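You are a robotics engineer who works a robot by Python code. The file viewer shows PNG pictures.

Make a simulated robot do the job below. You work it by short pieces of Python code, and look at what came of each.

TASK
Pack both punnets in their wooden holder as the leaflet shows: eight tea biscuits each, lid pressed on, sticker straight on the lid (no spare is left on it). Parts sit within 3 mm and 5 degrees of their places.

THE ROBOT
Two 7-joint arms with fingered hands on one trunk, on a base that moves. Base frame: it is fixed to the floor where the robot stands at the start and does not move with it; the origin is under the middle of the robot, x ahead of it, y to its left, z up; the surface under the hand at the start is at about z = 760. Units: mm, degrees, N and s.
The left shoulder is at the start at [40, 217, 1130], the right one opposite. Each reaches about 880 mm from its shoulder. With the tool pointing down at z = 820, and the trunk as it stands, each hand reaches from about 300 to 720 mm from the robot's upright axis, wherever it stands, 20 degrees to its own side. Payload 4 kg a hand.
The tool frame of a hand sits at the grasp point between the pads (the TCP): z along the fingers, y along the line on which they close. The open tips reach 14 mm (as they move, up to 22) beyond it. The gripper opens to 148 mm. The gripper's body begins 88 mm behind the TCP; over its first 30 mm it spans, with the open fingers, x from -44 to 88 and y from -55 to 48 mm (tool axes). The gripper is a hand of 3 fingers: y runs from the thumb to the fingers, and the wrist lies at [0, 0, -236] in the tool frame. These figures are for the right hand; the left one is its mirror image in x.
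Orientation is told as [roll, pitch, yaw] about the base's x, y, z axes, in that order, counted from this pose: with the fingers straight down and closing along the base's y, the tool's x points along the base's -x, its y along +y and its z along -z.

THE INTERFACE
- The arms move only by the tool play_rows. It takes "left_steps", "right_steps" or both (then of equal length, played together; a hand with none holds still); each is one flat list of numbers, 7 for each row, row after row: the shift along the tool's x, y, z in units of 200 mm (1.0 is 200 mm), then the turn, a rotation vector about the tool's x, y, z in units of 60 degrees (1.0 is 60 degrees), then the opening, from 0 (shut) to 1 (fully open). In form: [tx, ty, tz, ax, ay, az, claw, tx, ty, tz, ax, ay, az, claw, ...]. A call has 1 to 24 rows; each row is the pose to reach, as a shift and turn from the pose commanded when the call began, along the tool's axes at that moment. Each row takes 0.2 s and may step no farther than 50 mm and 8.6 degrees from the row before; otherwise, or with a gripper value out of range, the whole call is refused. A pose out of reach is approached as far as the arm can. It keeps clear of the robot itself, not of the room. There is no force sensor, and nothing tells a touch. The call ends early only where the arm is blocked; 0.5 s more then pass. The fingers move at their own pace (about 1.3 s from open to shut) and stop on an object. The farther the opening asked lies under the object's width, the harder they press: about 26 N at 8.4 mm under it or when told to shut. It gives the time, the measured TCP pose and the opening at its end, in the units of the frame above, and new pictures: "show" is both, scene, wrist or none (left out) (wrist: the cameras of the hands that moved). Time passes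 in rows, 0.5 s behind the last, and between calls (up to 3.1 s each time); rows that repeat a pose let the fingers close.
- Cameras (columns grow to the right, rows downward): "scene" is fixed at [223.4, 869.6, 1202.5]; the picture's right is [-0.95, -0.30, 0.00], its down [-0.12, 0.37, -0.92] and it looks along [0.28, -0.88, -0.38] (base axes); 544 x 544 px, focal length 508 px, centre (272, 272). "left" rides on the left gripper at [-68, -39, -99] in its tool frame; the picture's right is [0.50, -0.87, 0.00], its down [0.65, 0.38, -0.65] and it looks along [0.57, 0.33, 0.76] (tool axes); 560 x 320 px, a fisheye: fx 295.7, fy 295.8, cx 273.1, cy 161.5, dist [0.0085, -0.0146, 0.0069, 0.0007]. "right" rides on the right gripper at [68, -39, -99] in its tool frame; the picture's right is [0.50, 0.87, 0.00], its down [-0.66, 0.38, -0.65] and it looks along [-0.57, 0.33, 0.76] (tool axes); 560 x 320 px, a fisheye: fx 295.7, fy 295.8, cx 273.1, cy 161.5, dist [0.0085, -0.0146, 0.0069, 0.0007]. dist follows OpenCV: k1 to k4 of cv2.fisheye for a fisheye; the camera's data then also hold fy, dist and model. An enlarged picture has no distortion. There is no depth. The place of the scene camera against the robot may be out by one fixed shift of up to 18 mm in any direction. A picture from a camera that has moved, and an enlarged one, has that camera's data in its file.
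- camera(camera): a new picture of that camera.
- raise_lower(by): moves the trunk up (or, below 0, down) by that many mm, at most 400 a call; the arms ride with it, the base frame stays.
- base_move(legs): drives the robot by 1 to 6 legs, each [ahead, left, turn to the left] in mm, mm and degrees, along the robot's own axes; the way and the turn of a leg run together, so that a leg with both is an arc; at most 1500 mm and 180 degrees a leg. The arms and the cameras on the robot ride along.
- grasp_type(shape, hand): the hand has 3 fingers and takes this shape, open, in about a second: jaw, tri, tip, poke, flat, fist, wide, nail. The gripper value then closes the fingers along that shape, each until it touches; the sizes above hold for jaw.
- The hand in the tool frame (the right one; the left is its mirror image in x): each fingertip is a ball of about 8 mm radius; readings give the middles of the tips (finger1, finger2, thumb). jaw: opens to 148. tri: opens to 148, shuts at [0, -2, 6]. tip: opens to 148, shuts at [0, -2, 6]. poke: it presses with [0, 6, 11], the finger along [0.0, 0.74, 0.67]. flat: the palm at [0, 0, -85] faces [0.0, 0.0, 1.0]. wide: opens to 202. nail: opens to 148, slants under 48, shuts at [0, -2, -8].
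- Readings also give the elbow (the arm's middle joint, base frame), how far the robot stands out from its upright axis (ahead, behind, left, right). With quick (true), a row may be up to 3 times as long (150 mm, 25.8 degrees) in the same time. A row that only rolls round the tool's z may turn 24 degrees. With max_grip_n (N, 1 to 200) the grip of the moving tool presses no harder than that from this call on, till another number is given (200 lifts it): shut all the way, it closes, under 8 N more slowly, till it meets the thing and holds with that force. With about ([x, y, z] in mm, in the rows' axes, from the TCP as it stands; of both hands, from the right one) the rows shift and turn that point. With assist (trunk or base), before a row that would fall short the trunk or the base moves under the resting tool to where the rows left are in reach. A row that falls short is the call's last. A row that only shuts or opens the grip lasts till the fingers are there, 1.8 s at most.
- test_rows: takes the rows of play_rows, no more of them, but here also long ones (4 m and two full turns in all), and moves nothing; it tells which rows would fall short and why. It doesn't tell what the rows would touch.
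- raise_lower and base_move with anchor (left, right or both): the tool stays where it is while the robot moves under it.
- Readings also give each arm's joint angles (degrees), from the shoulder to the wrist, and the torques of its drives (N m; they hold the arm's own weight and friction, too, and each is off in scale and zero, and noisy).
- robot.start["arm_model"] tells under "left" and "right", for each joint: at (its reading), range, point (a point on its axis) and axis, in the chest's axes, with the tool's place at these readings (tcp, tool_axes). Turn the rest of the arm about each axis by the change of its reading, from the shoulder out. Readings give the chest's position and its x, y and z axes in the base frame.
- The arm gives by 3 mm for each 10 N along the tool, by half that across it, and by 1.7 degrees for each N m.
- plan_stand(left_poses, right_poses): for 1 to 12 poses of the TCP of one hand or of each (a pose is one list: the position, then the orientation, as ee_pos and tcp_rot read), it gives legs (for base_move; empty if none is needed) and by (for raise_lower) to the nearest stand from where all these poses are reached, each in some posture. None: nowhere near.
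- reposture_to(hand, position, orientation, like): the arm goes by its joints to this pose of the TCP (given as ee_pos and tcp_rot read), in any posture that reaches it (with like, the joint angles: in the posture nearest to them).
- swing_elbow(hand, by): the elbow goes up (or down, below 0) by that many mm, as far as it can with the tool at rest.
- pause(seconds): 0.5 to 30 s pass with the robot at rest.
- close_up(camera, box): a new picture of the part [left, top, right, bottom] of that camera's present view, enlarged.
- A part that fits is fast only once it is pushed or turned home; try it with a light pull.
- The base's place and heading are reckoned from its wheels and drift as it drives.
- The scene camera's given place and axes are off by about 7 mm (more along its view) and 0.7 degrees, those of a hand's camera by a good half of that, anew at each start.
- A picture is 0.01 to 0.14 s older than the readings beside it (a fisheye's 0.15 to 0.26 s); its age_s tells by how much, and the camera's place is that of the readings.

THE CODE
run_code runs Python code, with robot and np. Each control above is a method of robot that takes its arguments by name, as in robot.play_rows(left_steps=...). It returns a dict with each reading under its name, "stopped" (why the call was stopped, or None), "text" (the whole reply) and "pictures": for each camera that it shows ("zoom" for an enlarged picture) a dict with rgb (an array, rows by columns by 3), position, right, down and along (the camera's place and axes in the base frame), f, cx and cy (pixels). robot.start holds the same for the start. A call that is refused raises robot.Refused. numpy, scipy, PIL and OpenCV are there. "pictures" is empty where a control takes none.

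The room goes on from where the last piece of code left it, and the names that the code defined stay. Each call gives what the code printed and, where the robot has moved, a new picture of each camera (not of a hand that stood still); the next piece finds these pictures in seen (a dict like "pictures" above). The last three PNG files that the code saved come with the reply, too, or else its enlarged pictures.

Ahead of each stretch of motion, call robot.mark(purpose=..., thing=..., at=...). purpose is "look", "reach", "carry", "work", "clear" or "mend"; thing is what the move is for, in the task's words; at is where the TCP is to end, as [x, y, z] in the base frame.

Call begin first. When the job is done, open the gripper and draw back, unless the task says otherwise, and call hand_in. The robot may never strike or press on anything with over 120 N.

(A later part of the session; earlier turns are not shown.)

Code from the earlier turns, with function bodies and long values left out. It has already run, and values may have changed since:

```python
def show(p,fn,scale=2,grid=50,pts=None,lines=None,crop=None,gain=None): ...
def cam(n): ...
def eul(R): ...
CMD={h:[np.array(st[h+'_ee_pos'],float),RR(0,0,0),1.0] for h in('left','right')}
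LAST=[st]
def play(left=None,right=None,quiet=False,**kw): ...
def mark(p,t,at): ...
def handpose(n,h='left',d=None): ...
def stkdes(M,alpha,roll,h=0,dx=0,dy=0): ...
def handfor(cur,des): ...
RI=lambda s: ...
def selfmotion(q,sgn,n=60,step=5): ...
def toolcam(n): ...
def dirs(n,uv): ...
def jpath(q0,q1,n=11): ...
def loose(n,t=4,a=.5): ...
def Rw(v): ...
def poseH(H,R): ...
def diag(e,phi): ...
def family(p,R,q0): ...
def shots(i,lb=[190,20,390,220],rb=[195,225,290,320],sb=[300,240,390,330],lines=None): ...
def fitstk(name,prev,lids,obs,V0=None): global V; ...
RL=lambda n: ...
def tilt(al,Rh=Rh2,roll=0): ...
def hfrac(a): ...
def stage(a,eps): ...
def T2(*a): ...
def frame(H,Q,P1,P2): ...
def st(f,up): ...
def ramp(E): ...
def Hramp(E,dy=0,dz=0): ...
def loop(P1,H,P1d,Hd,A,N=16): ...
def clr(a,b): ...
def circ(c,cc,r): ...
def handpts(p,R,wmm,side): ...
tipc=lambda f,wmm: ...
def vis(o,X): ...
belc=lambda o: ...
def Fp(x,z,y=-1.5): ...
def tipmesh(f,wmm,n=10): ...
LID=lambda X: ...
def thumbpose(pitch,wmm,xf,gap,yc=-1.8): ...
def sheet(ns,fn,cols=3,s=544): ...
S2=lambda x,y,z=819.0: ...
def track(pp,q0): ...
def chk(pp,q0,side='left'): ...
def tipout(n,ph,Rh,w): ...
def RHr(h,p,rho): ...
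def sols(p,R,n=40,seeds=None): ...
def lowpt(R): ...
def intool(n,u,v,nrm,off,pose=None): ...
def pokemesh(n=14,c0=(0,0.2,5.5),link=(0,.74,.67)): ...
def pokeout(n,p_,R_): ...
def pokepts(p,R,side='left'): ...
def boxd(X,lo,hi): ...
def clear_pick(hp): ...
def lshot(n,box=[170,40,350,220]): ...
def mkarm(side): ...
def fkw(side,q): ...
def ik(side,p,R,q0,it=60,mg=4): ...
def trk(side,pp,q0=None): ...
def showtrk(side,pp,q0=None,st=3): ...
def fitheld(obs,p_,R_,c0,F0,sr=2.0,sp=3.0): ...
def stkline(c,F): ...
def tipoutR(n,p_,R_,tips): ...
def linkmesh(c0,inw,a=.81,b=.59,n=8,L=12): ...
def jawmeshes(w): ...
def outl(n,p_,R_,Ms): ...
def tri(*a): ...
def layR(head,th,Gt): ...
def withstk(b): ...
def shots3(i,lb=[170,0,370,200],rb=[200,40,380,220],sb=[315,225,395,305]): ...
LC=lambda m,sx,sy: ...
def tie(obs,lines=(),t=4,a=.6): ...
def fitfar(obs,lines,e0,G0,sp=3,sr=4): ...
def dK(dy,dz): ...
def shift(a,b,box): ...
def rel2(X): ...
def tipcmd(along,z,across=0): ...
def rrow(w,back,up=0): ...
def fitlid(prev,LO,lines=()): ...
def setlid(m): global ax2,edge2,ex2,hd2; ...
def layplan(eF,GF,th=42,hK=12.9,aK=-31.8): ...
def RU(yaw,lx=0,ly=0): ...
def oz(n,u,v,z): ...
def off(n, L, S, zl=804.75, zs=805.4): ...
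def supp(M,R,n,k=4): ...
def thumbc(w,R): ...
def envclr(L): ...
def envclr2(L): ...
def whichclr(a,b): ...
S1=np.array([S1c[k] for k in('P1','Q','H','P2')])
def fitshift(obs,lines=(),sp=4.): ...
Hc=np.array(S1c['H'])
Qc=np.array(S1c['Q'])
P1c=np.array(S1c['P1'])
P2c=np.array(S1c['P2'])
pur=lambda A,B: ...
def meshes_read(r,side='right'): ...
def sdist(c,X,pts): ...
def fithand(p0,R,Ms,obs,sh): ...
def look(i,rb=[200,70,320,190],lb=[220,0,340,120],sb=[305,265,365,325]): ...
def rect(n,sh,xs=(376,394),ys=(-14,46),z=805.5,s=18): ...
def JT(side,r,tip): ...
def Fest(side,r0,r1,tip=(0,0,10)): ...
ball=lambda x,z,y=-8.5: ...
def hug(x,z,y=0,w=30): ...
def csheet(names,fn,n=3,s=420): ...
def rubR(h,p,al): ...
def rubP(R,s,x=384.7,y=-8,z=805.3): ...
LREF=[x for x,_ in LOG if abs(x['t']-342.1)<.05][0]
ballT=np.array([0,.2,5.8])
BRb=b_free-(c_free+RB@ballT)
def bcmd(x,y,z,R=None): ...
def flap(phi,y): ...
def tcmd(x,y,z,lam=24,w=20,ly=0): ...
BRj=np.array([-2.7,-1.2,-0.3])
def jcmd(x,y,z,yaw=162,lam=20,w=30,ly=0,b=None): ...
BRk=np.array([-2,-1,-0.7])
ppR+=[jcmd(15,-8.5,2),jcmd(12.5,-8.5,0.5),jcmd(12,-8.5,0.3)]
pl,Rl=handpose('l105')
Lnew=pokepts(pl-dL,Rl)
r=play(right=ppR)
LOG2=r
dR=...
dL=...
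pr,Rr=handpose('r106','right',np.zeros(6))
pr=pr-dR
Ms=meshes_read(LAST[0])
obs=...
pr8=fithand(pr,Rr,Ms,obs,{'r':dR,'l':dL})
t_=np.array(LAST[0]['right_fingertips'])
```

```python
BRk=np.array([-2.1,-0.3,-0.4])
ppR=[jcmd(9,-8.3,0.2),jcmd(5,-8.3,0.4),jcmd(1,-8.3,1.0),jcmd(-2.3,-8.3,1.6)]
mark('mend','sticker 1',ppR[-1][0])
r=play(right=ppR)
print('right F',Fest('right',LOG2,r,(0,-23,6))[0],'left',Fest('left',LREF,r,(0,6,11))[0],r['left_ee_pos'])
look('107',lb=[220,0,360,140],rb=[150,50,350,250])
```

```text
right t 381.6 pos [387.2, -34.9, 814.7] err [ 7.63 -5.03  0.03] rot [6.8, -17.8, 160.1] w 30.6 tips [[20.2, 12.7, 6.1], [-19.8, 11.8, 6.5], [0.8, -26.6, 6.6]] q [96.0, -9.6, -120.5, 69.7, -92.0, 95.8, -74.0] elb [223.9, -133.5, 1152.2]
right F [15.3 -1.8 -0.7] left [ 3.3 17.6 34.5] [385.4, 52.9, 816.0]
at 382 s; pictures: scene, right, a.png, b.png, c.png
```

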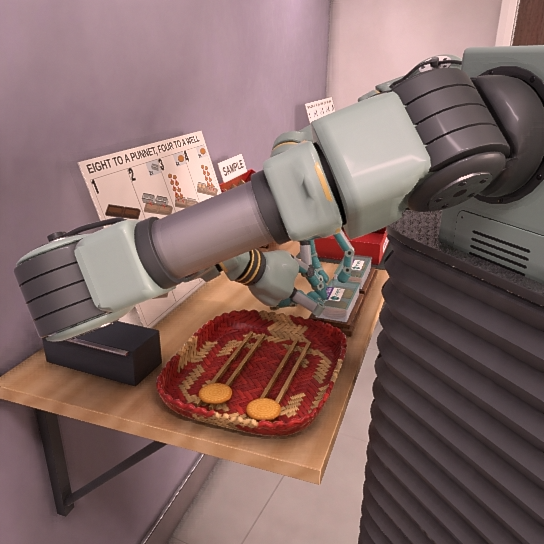

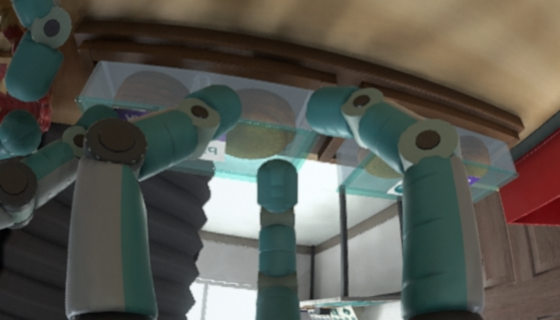

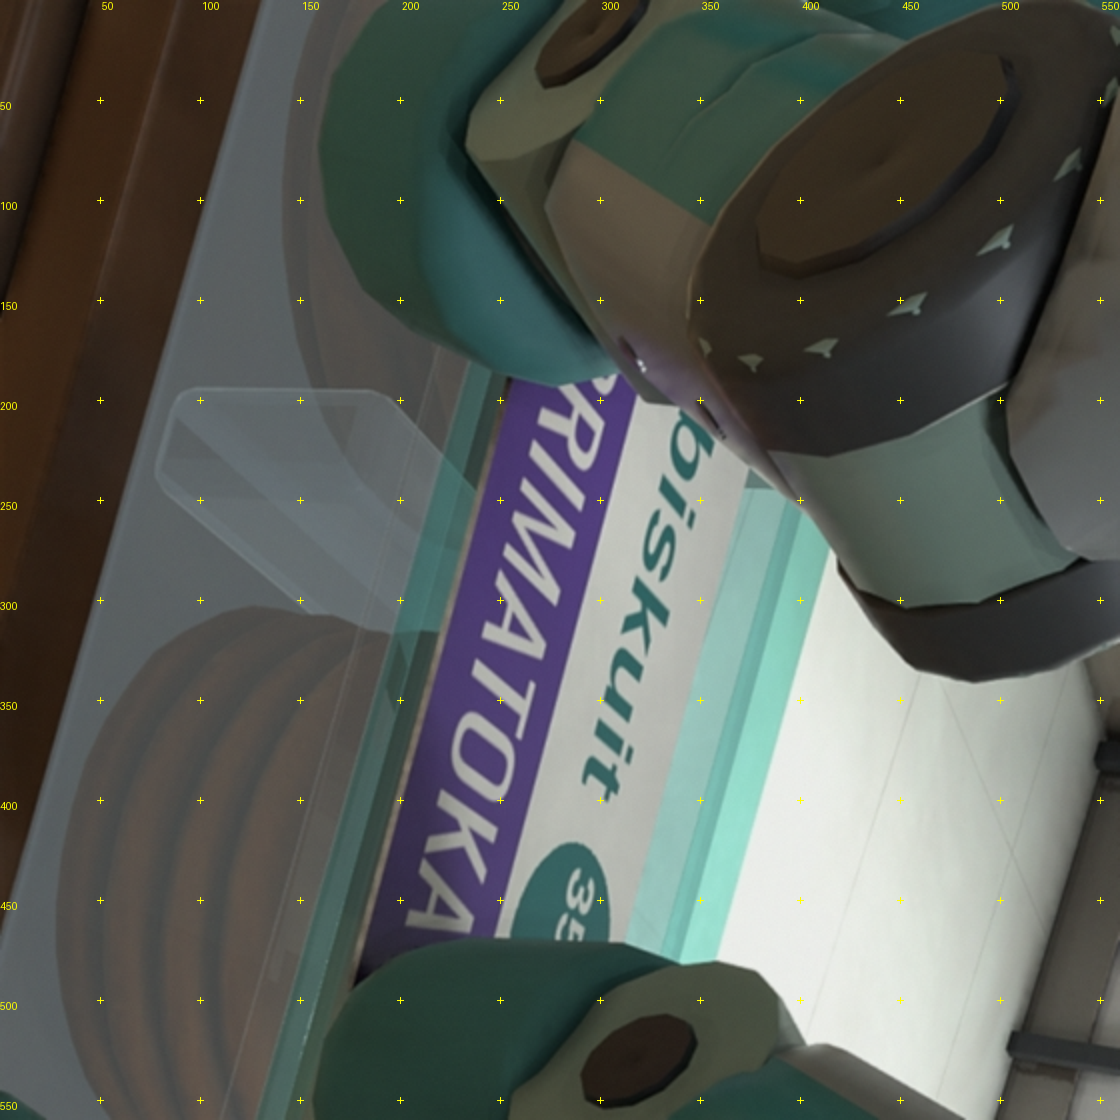

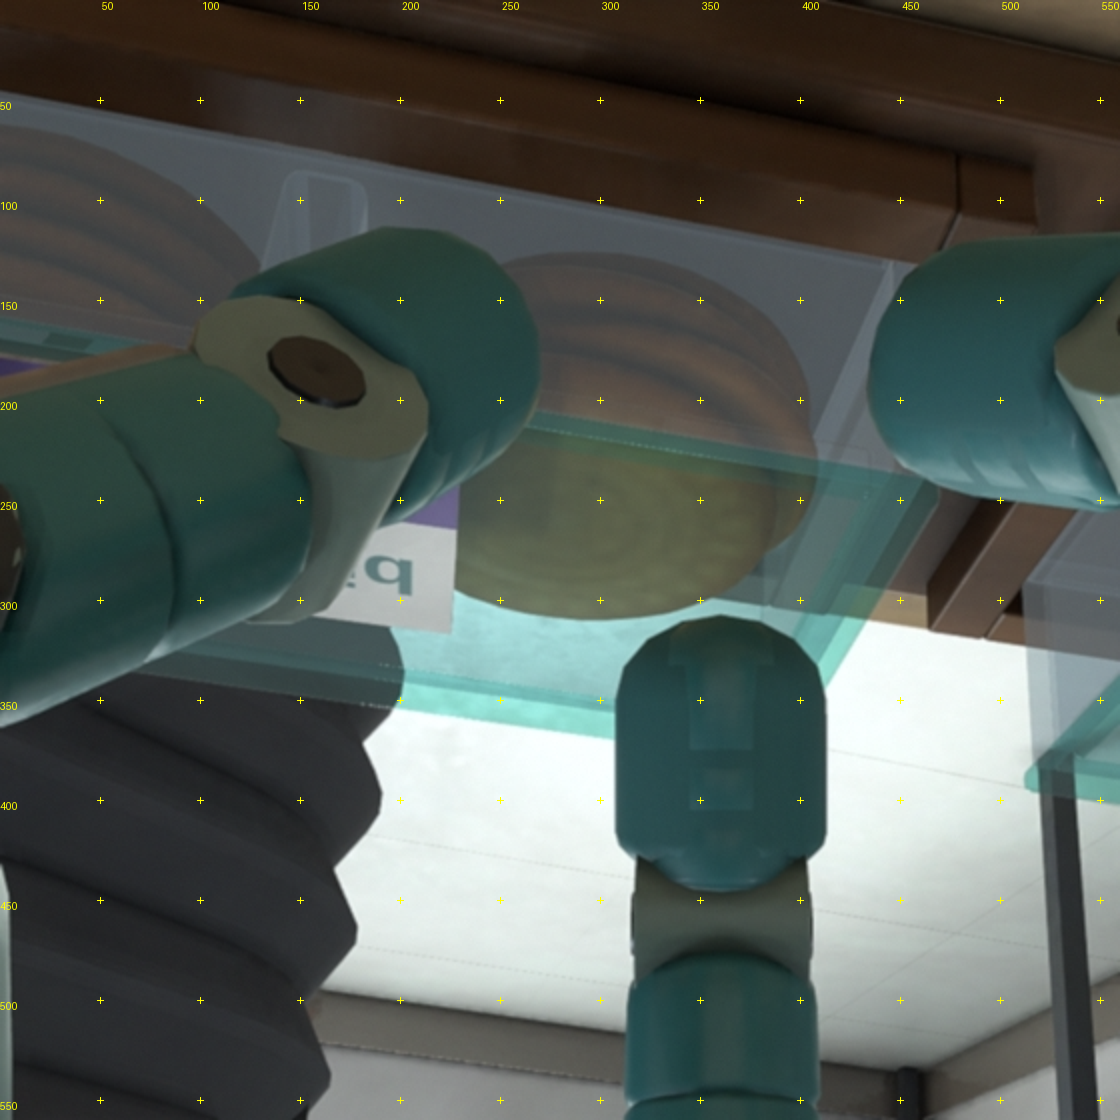

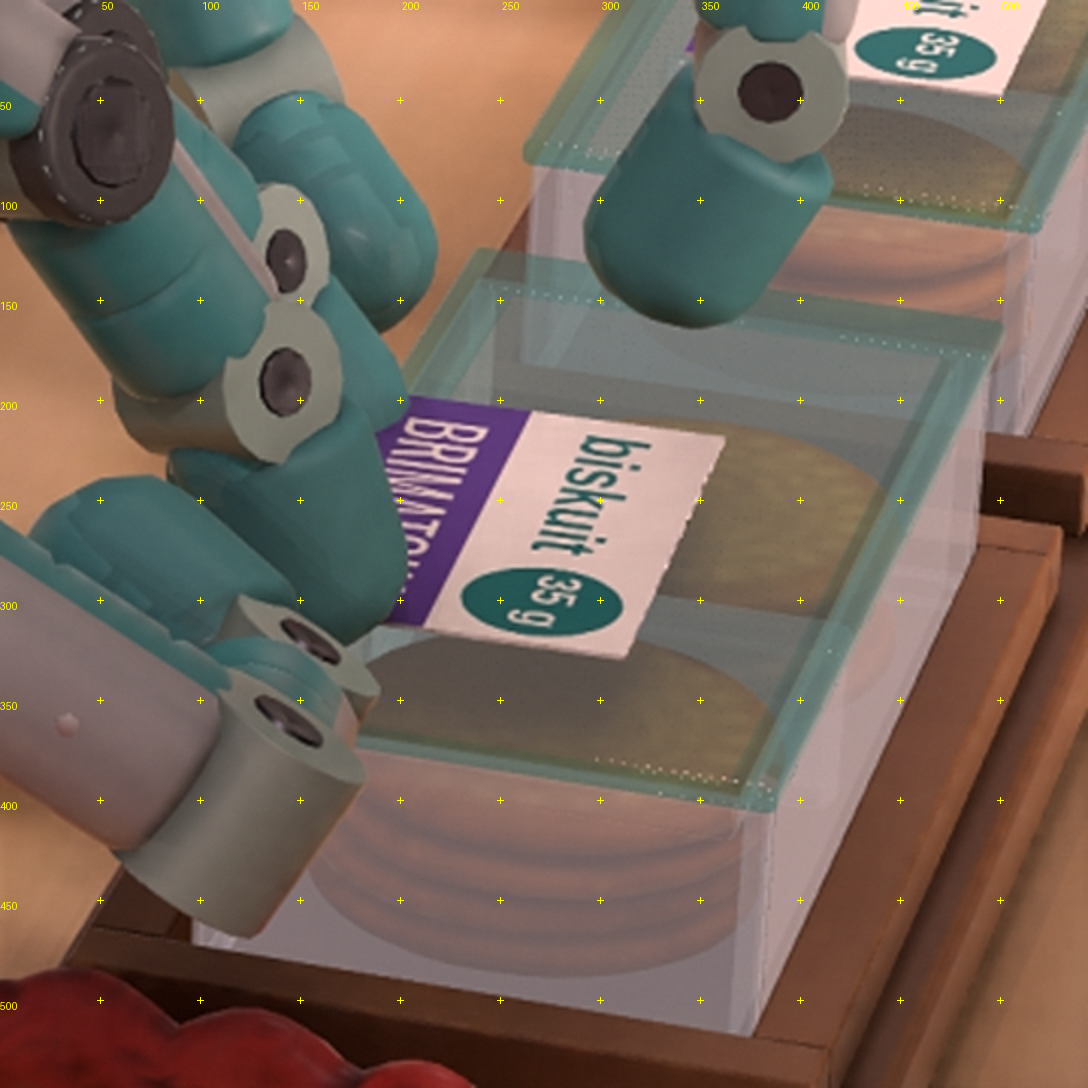

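```python
ppR=[jcmd(-3.4,-8.3,3.6),jcmd(-3.5,-8,5.8),jcmd(-3.5,-7.7,7.8),jcmd(-3.5,-7.4,9.5),jcmd(-3.5,-7,11),jcmd(-3,-6.5,12)]
mark('mend','sticker 1',ppR[-1][0])
r=play(right=ppR)
print('right F',Fest('right',LOG2,r,(0,-23,6))[0],'left',Fest('left',LREF,r,(0,6,11))[0],r['left_ee_pos'])
look('108',lb=[220,0,360,140],rb=[150,50,350,250])
```

```text
right t 383.5 pos [386.9, -34.1, 818.0] err [ 8.03 -6.03 -7.07] rot [7.4, -17.4, 159.6] w 29.9 tips [[20.2, 12.7, 6.1], [-19.8, 11.8, 6.5], [0.1, -24.7, 6.6]] q [96.8, -9.5, -120.3, 71.1, -92.2, 95.5, -72.2] elb [224.7, -135.5, 1157.2]
right F [ 19.4  -2.7 -12.1] left [ 2.7 18.6 35.1] [385.0, 52.6, 815.7]
at 383 s; pictures: scene, right, a.png, b.png, c.png
```

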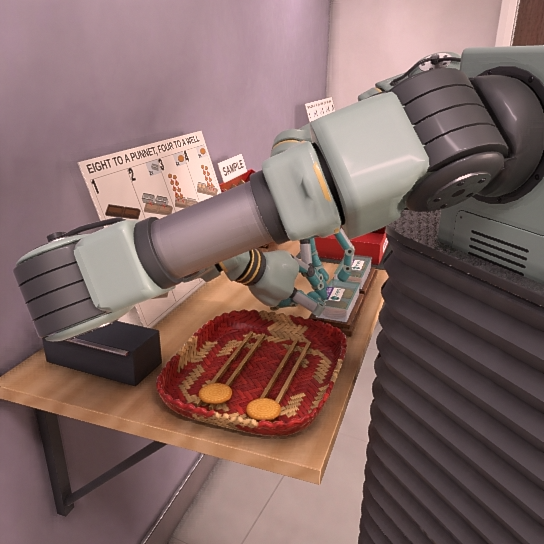

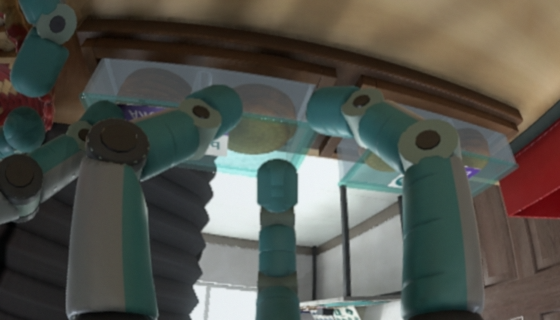

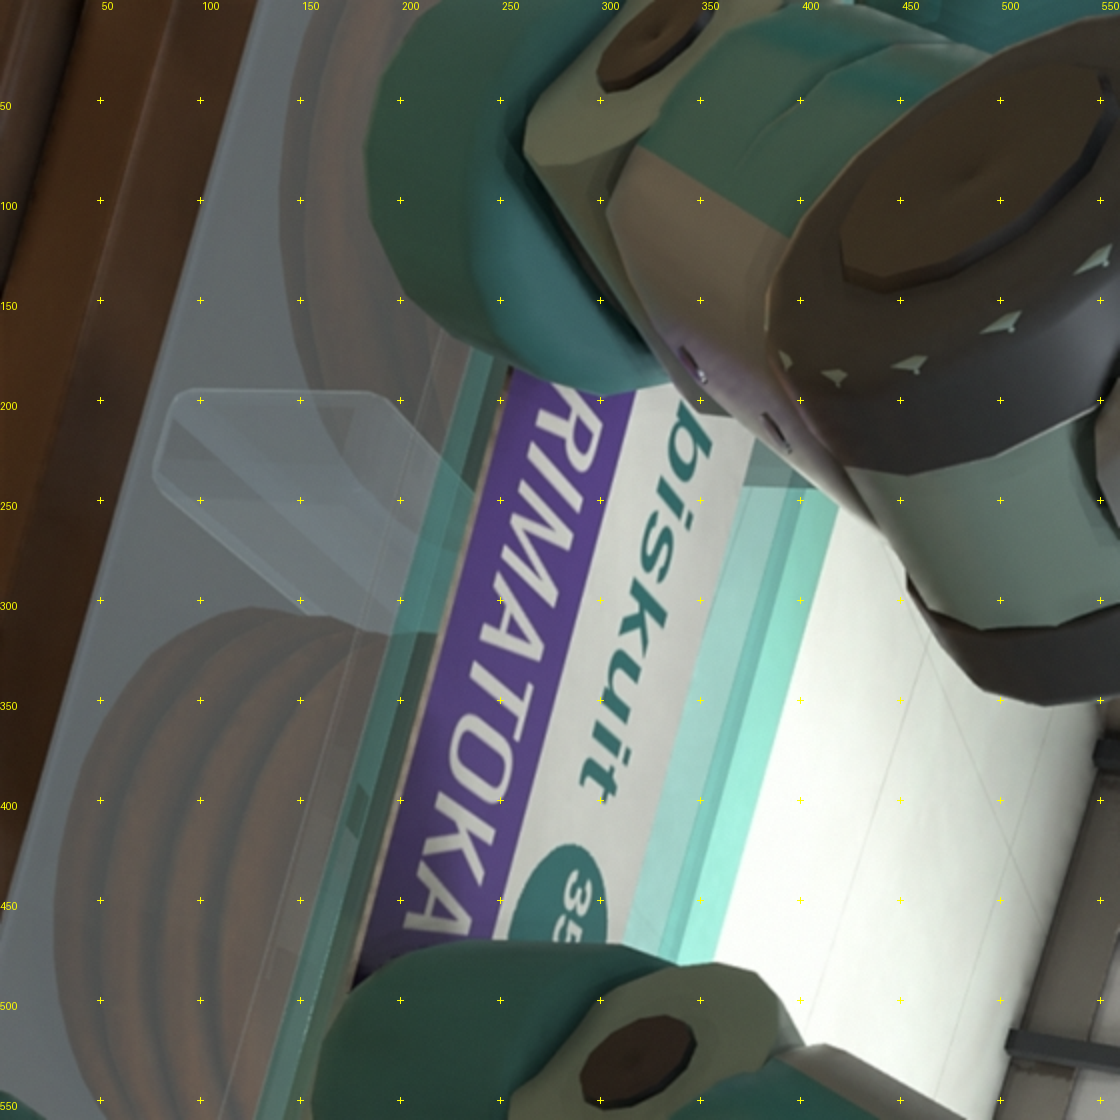

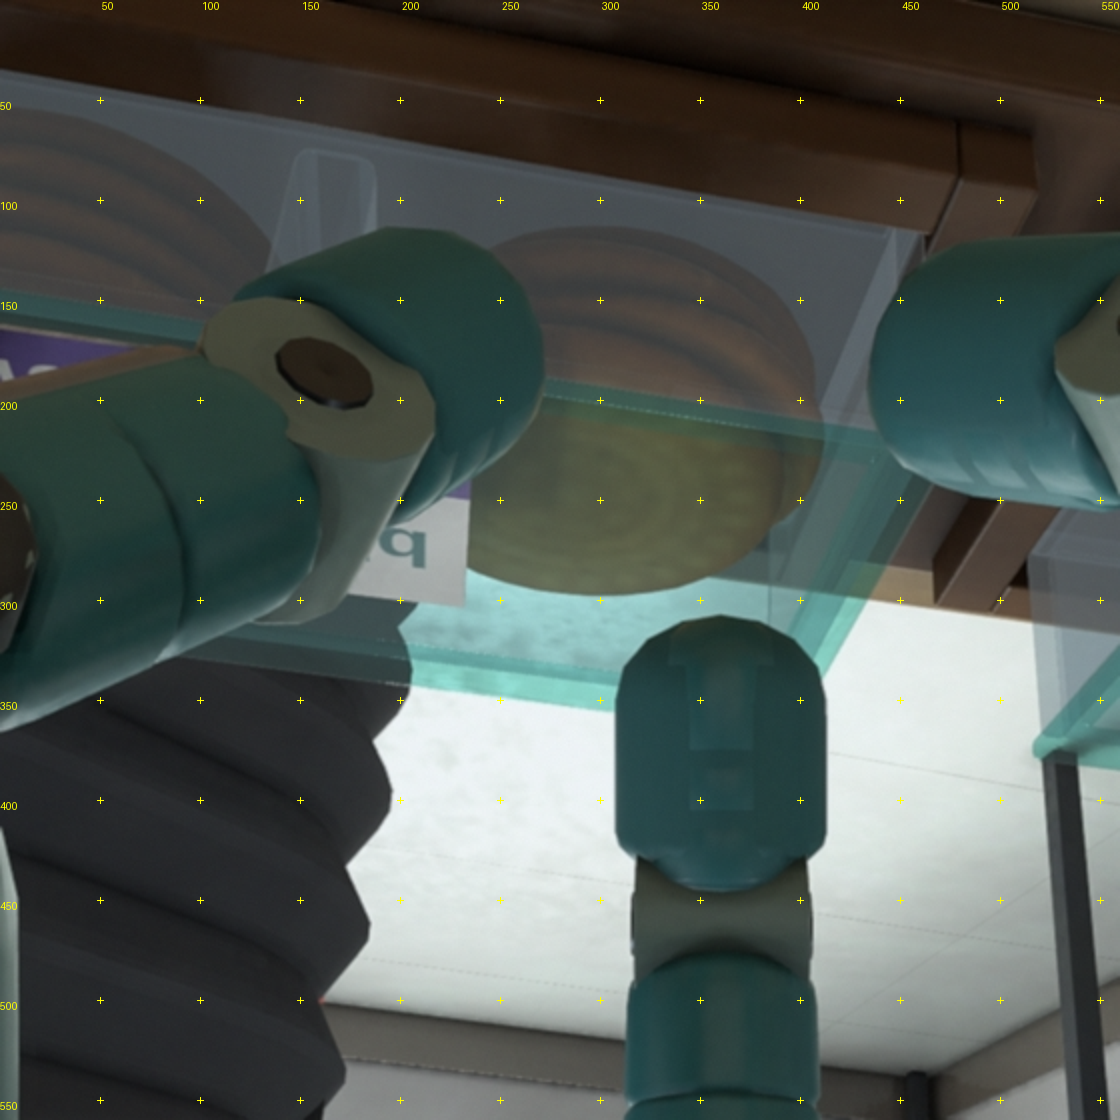

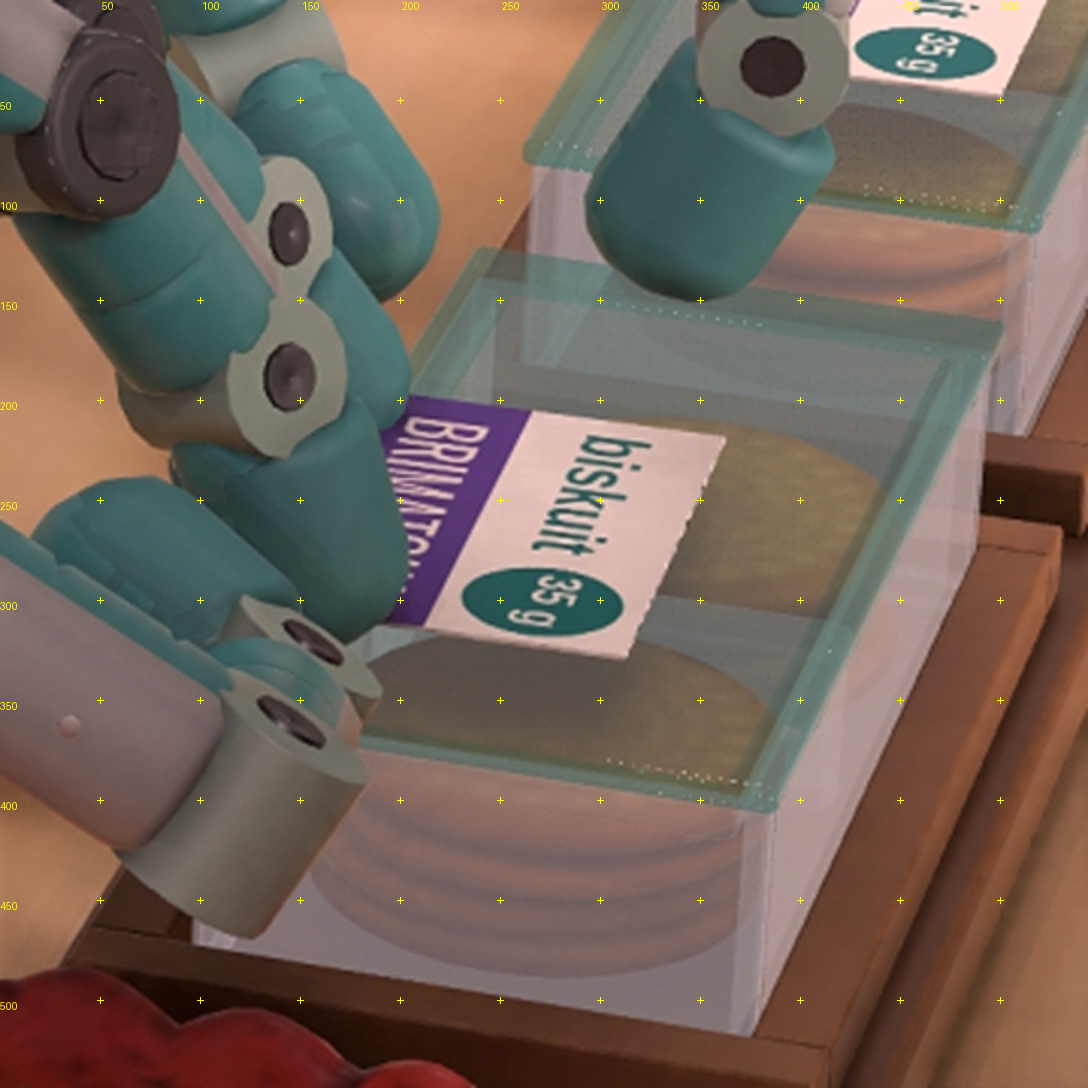

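```python
ppR=[jcmd(-3,-6.3,13.5),jcmd(-3,-6,15),jcmd(-2.5,-6,16)]
mark('mend','sticker 1',ppR[-1][0])
r=play(right=ppR)
print('right F',Fest('right',LOG2,r,(0,-23,6))[0],'left',Fest('left',LREF,r,(0,6,11))[0],r['left_ee_pos'])
look('109',lb=[220,0,360,140],rb=[150,50,350,250])
```

```text
right t 384.3 pos [386.8, -33.8, 818.4] err [  7.43  -6.23 -10.67] rot [7.5, -17.3, 159.5] w 30.2 tips [[20.2, 12.7, 6.1], [-19.8, 11.8, 6.5], [0.1, -24.7, 6.6]] q [96.9, -9.6, -120.3, 71.4, -92.3, 95.5, -71.9] elb [225.8, -132.1, 1157.6]
right F [ 19.8  -2.4 -18.9] left [ 1.8 18.2 35.3] [384.9, 52.6, 815.9]
at 384 s; pictures: scene, a.png, b.png, c.png
```

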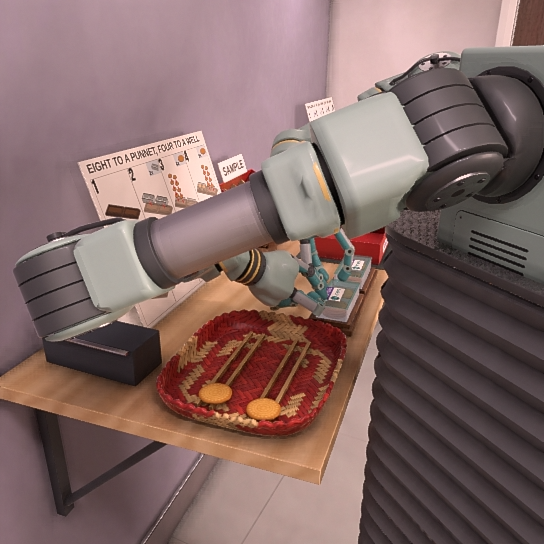

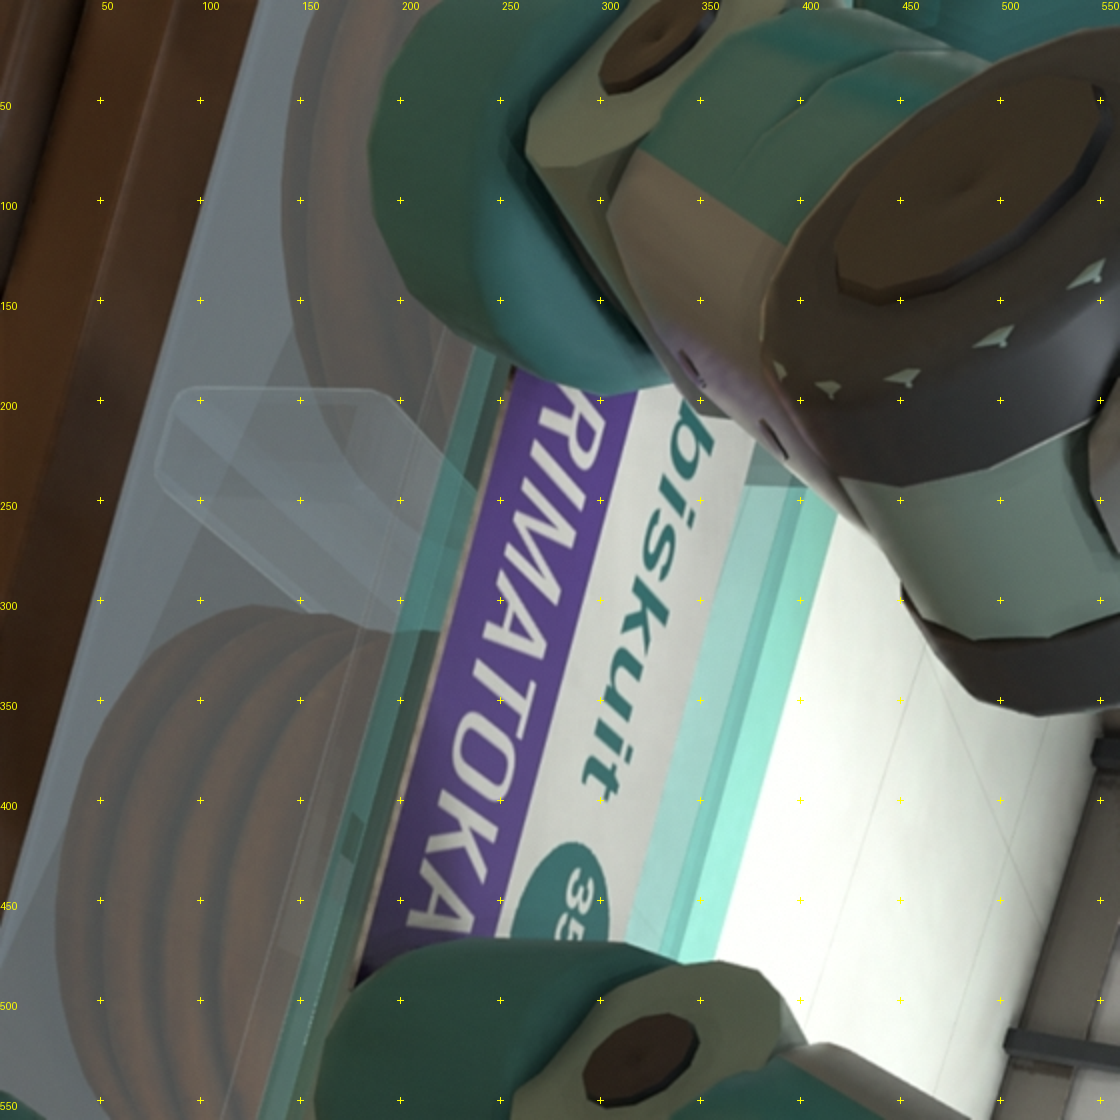

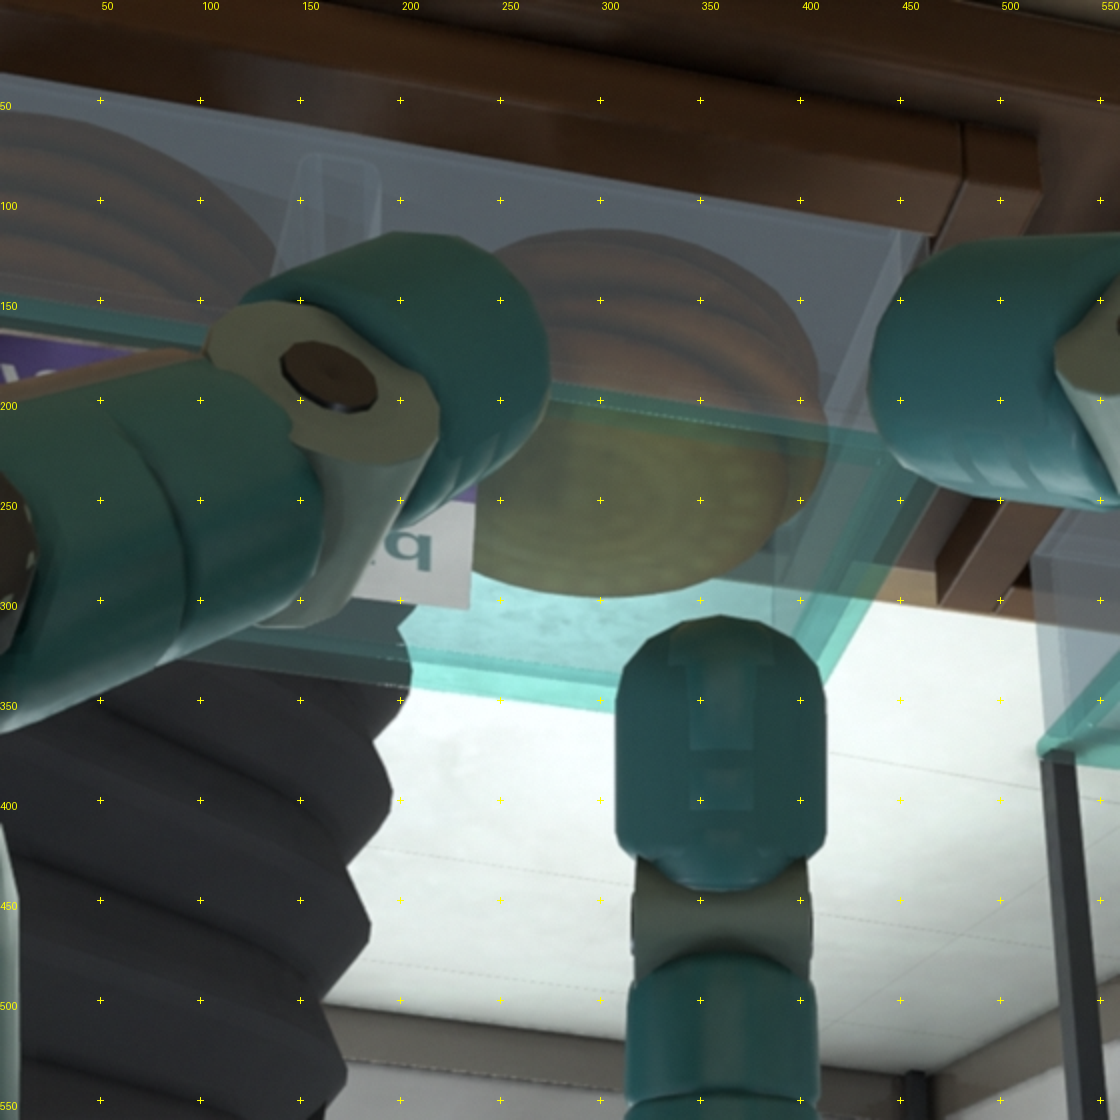

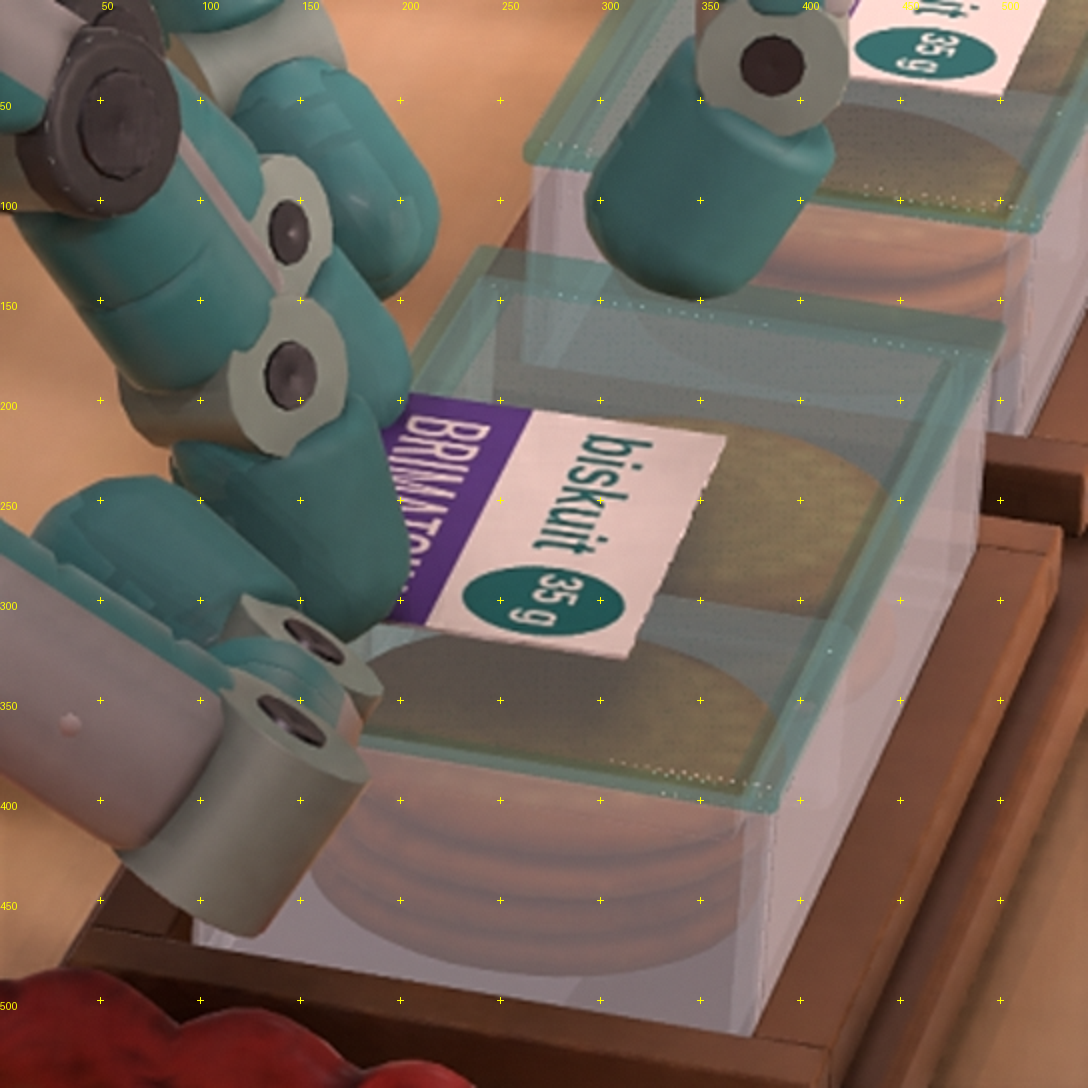

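```python
import inspect
names=[k for k,v in globals().items() if callable(v) and getattr(v,'__module__',None)==globals().get('__name__') ]
look('z1')
r=LAST[0]; print(r['text'])
print(BRk,BRj,BRb,ballT)
```

```text
t: 384.3
left_ee_pos: [384.9, 52.6, 815.9]
left_tcp_rot: [-57.6, 16.9, -31.7]
left_width: 0.0
left_shape: poke
left_fingertips: [[-17.0, 9.0, -32.8], [16.1, 9.3, -32.6], [-0.3, 0.6, 6.1]]
left_joint angles: [44.5, 60.2, -70.0, 116.9, -81.4, 44.4, -52.2]
left_joint torques: [1.96, 2.59, -2.51, -4.38, -3.79, -0.97, 0.01]
left_elbow: [532.5, 473.9, 995.3]
right_ee_pos: [386.8, -33.8, 818.4]
right_tcp_rot: [7.5, -17.3, 159.5]
right_width: 30.2
right_shape: jaw
right_fingertips: [[20.2, 12.7, 6.1], [-19.8, 11.8, 6.5], [0.1, -24.7, 6.6]]
right_joint angles: [96.9, -9.6, -120.3, 71.4, -92.3, 95.5, -71.9]
right_joint torques: [16.2, 0.62, 6.8, 4.12, 3.04, 4.92, -0.59]
right_elbow: [225.8, -132.1, 1157.6]
right joints allow a turn about the tool's z of: [250.0, -90.0]
trunk travel left (down, up): [-302.0, 204.0]
robot x, y, heading: [32.8, 231.3, -44.4]
stands out: [548.0, 276.0, 599.0, 276.0]
chest position: [39.2, 238.8, 1135.2]
chest axes: [[0.7157, -0.6984, -0.0039], [0.6983, 0.7158, -0.0062], [0.0071, 0.0018, 1.0]]
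[-2.1 -0.3 -0.4] [-2.7 -1.2 -0.3] [-0.99 -0.65 -1.22] [0.  0.2 5.8]
at 384 s; pictures: a.png, b.png, c.png
```

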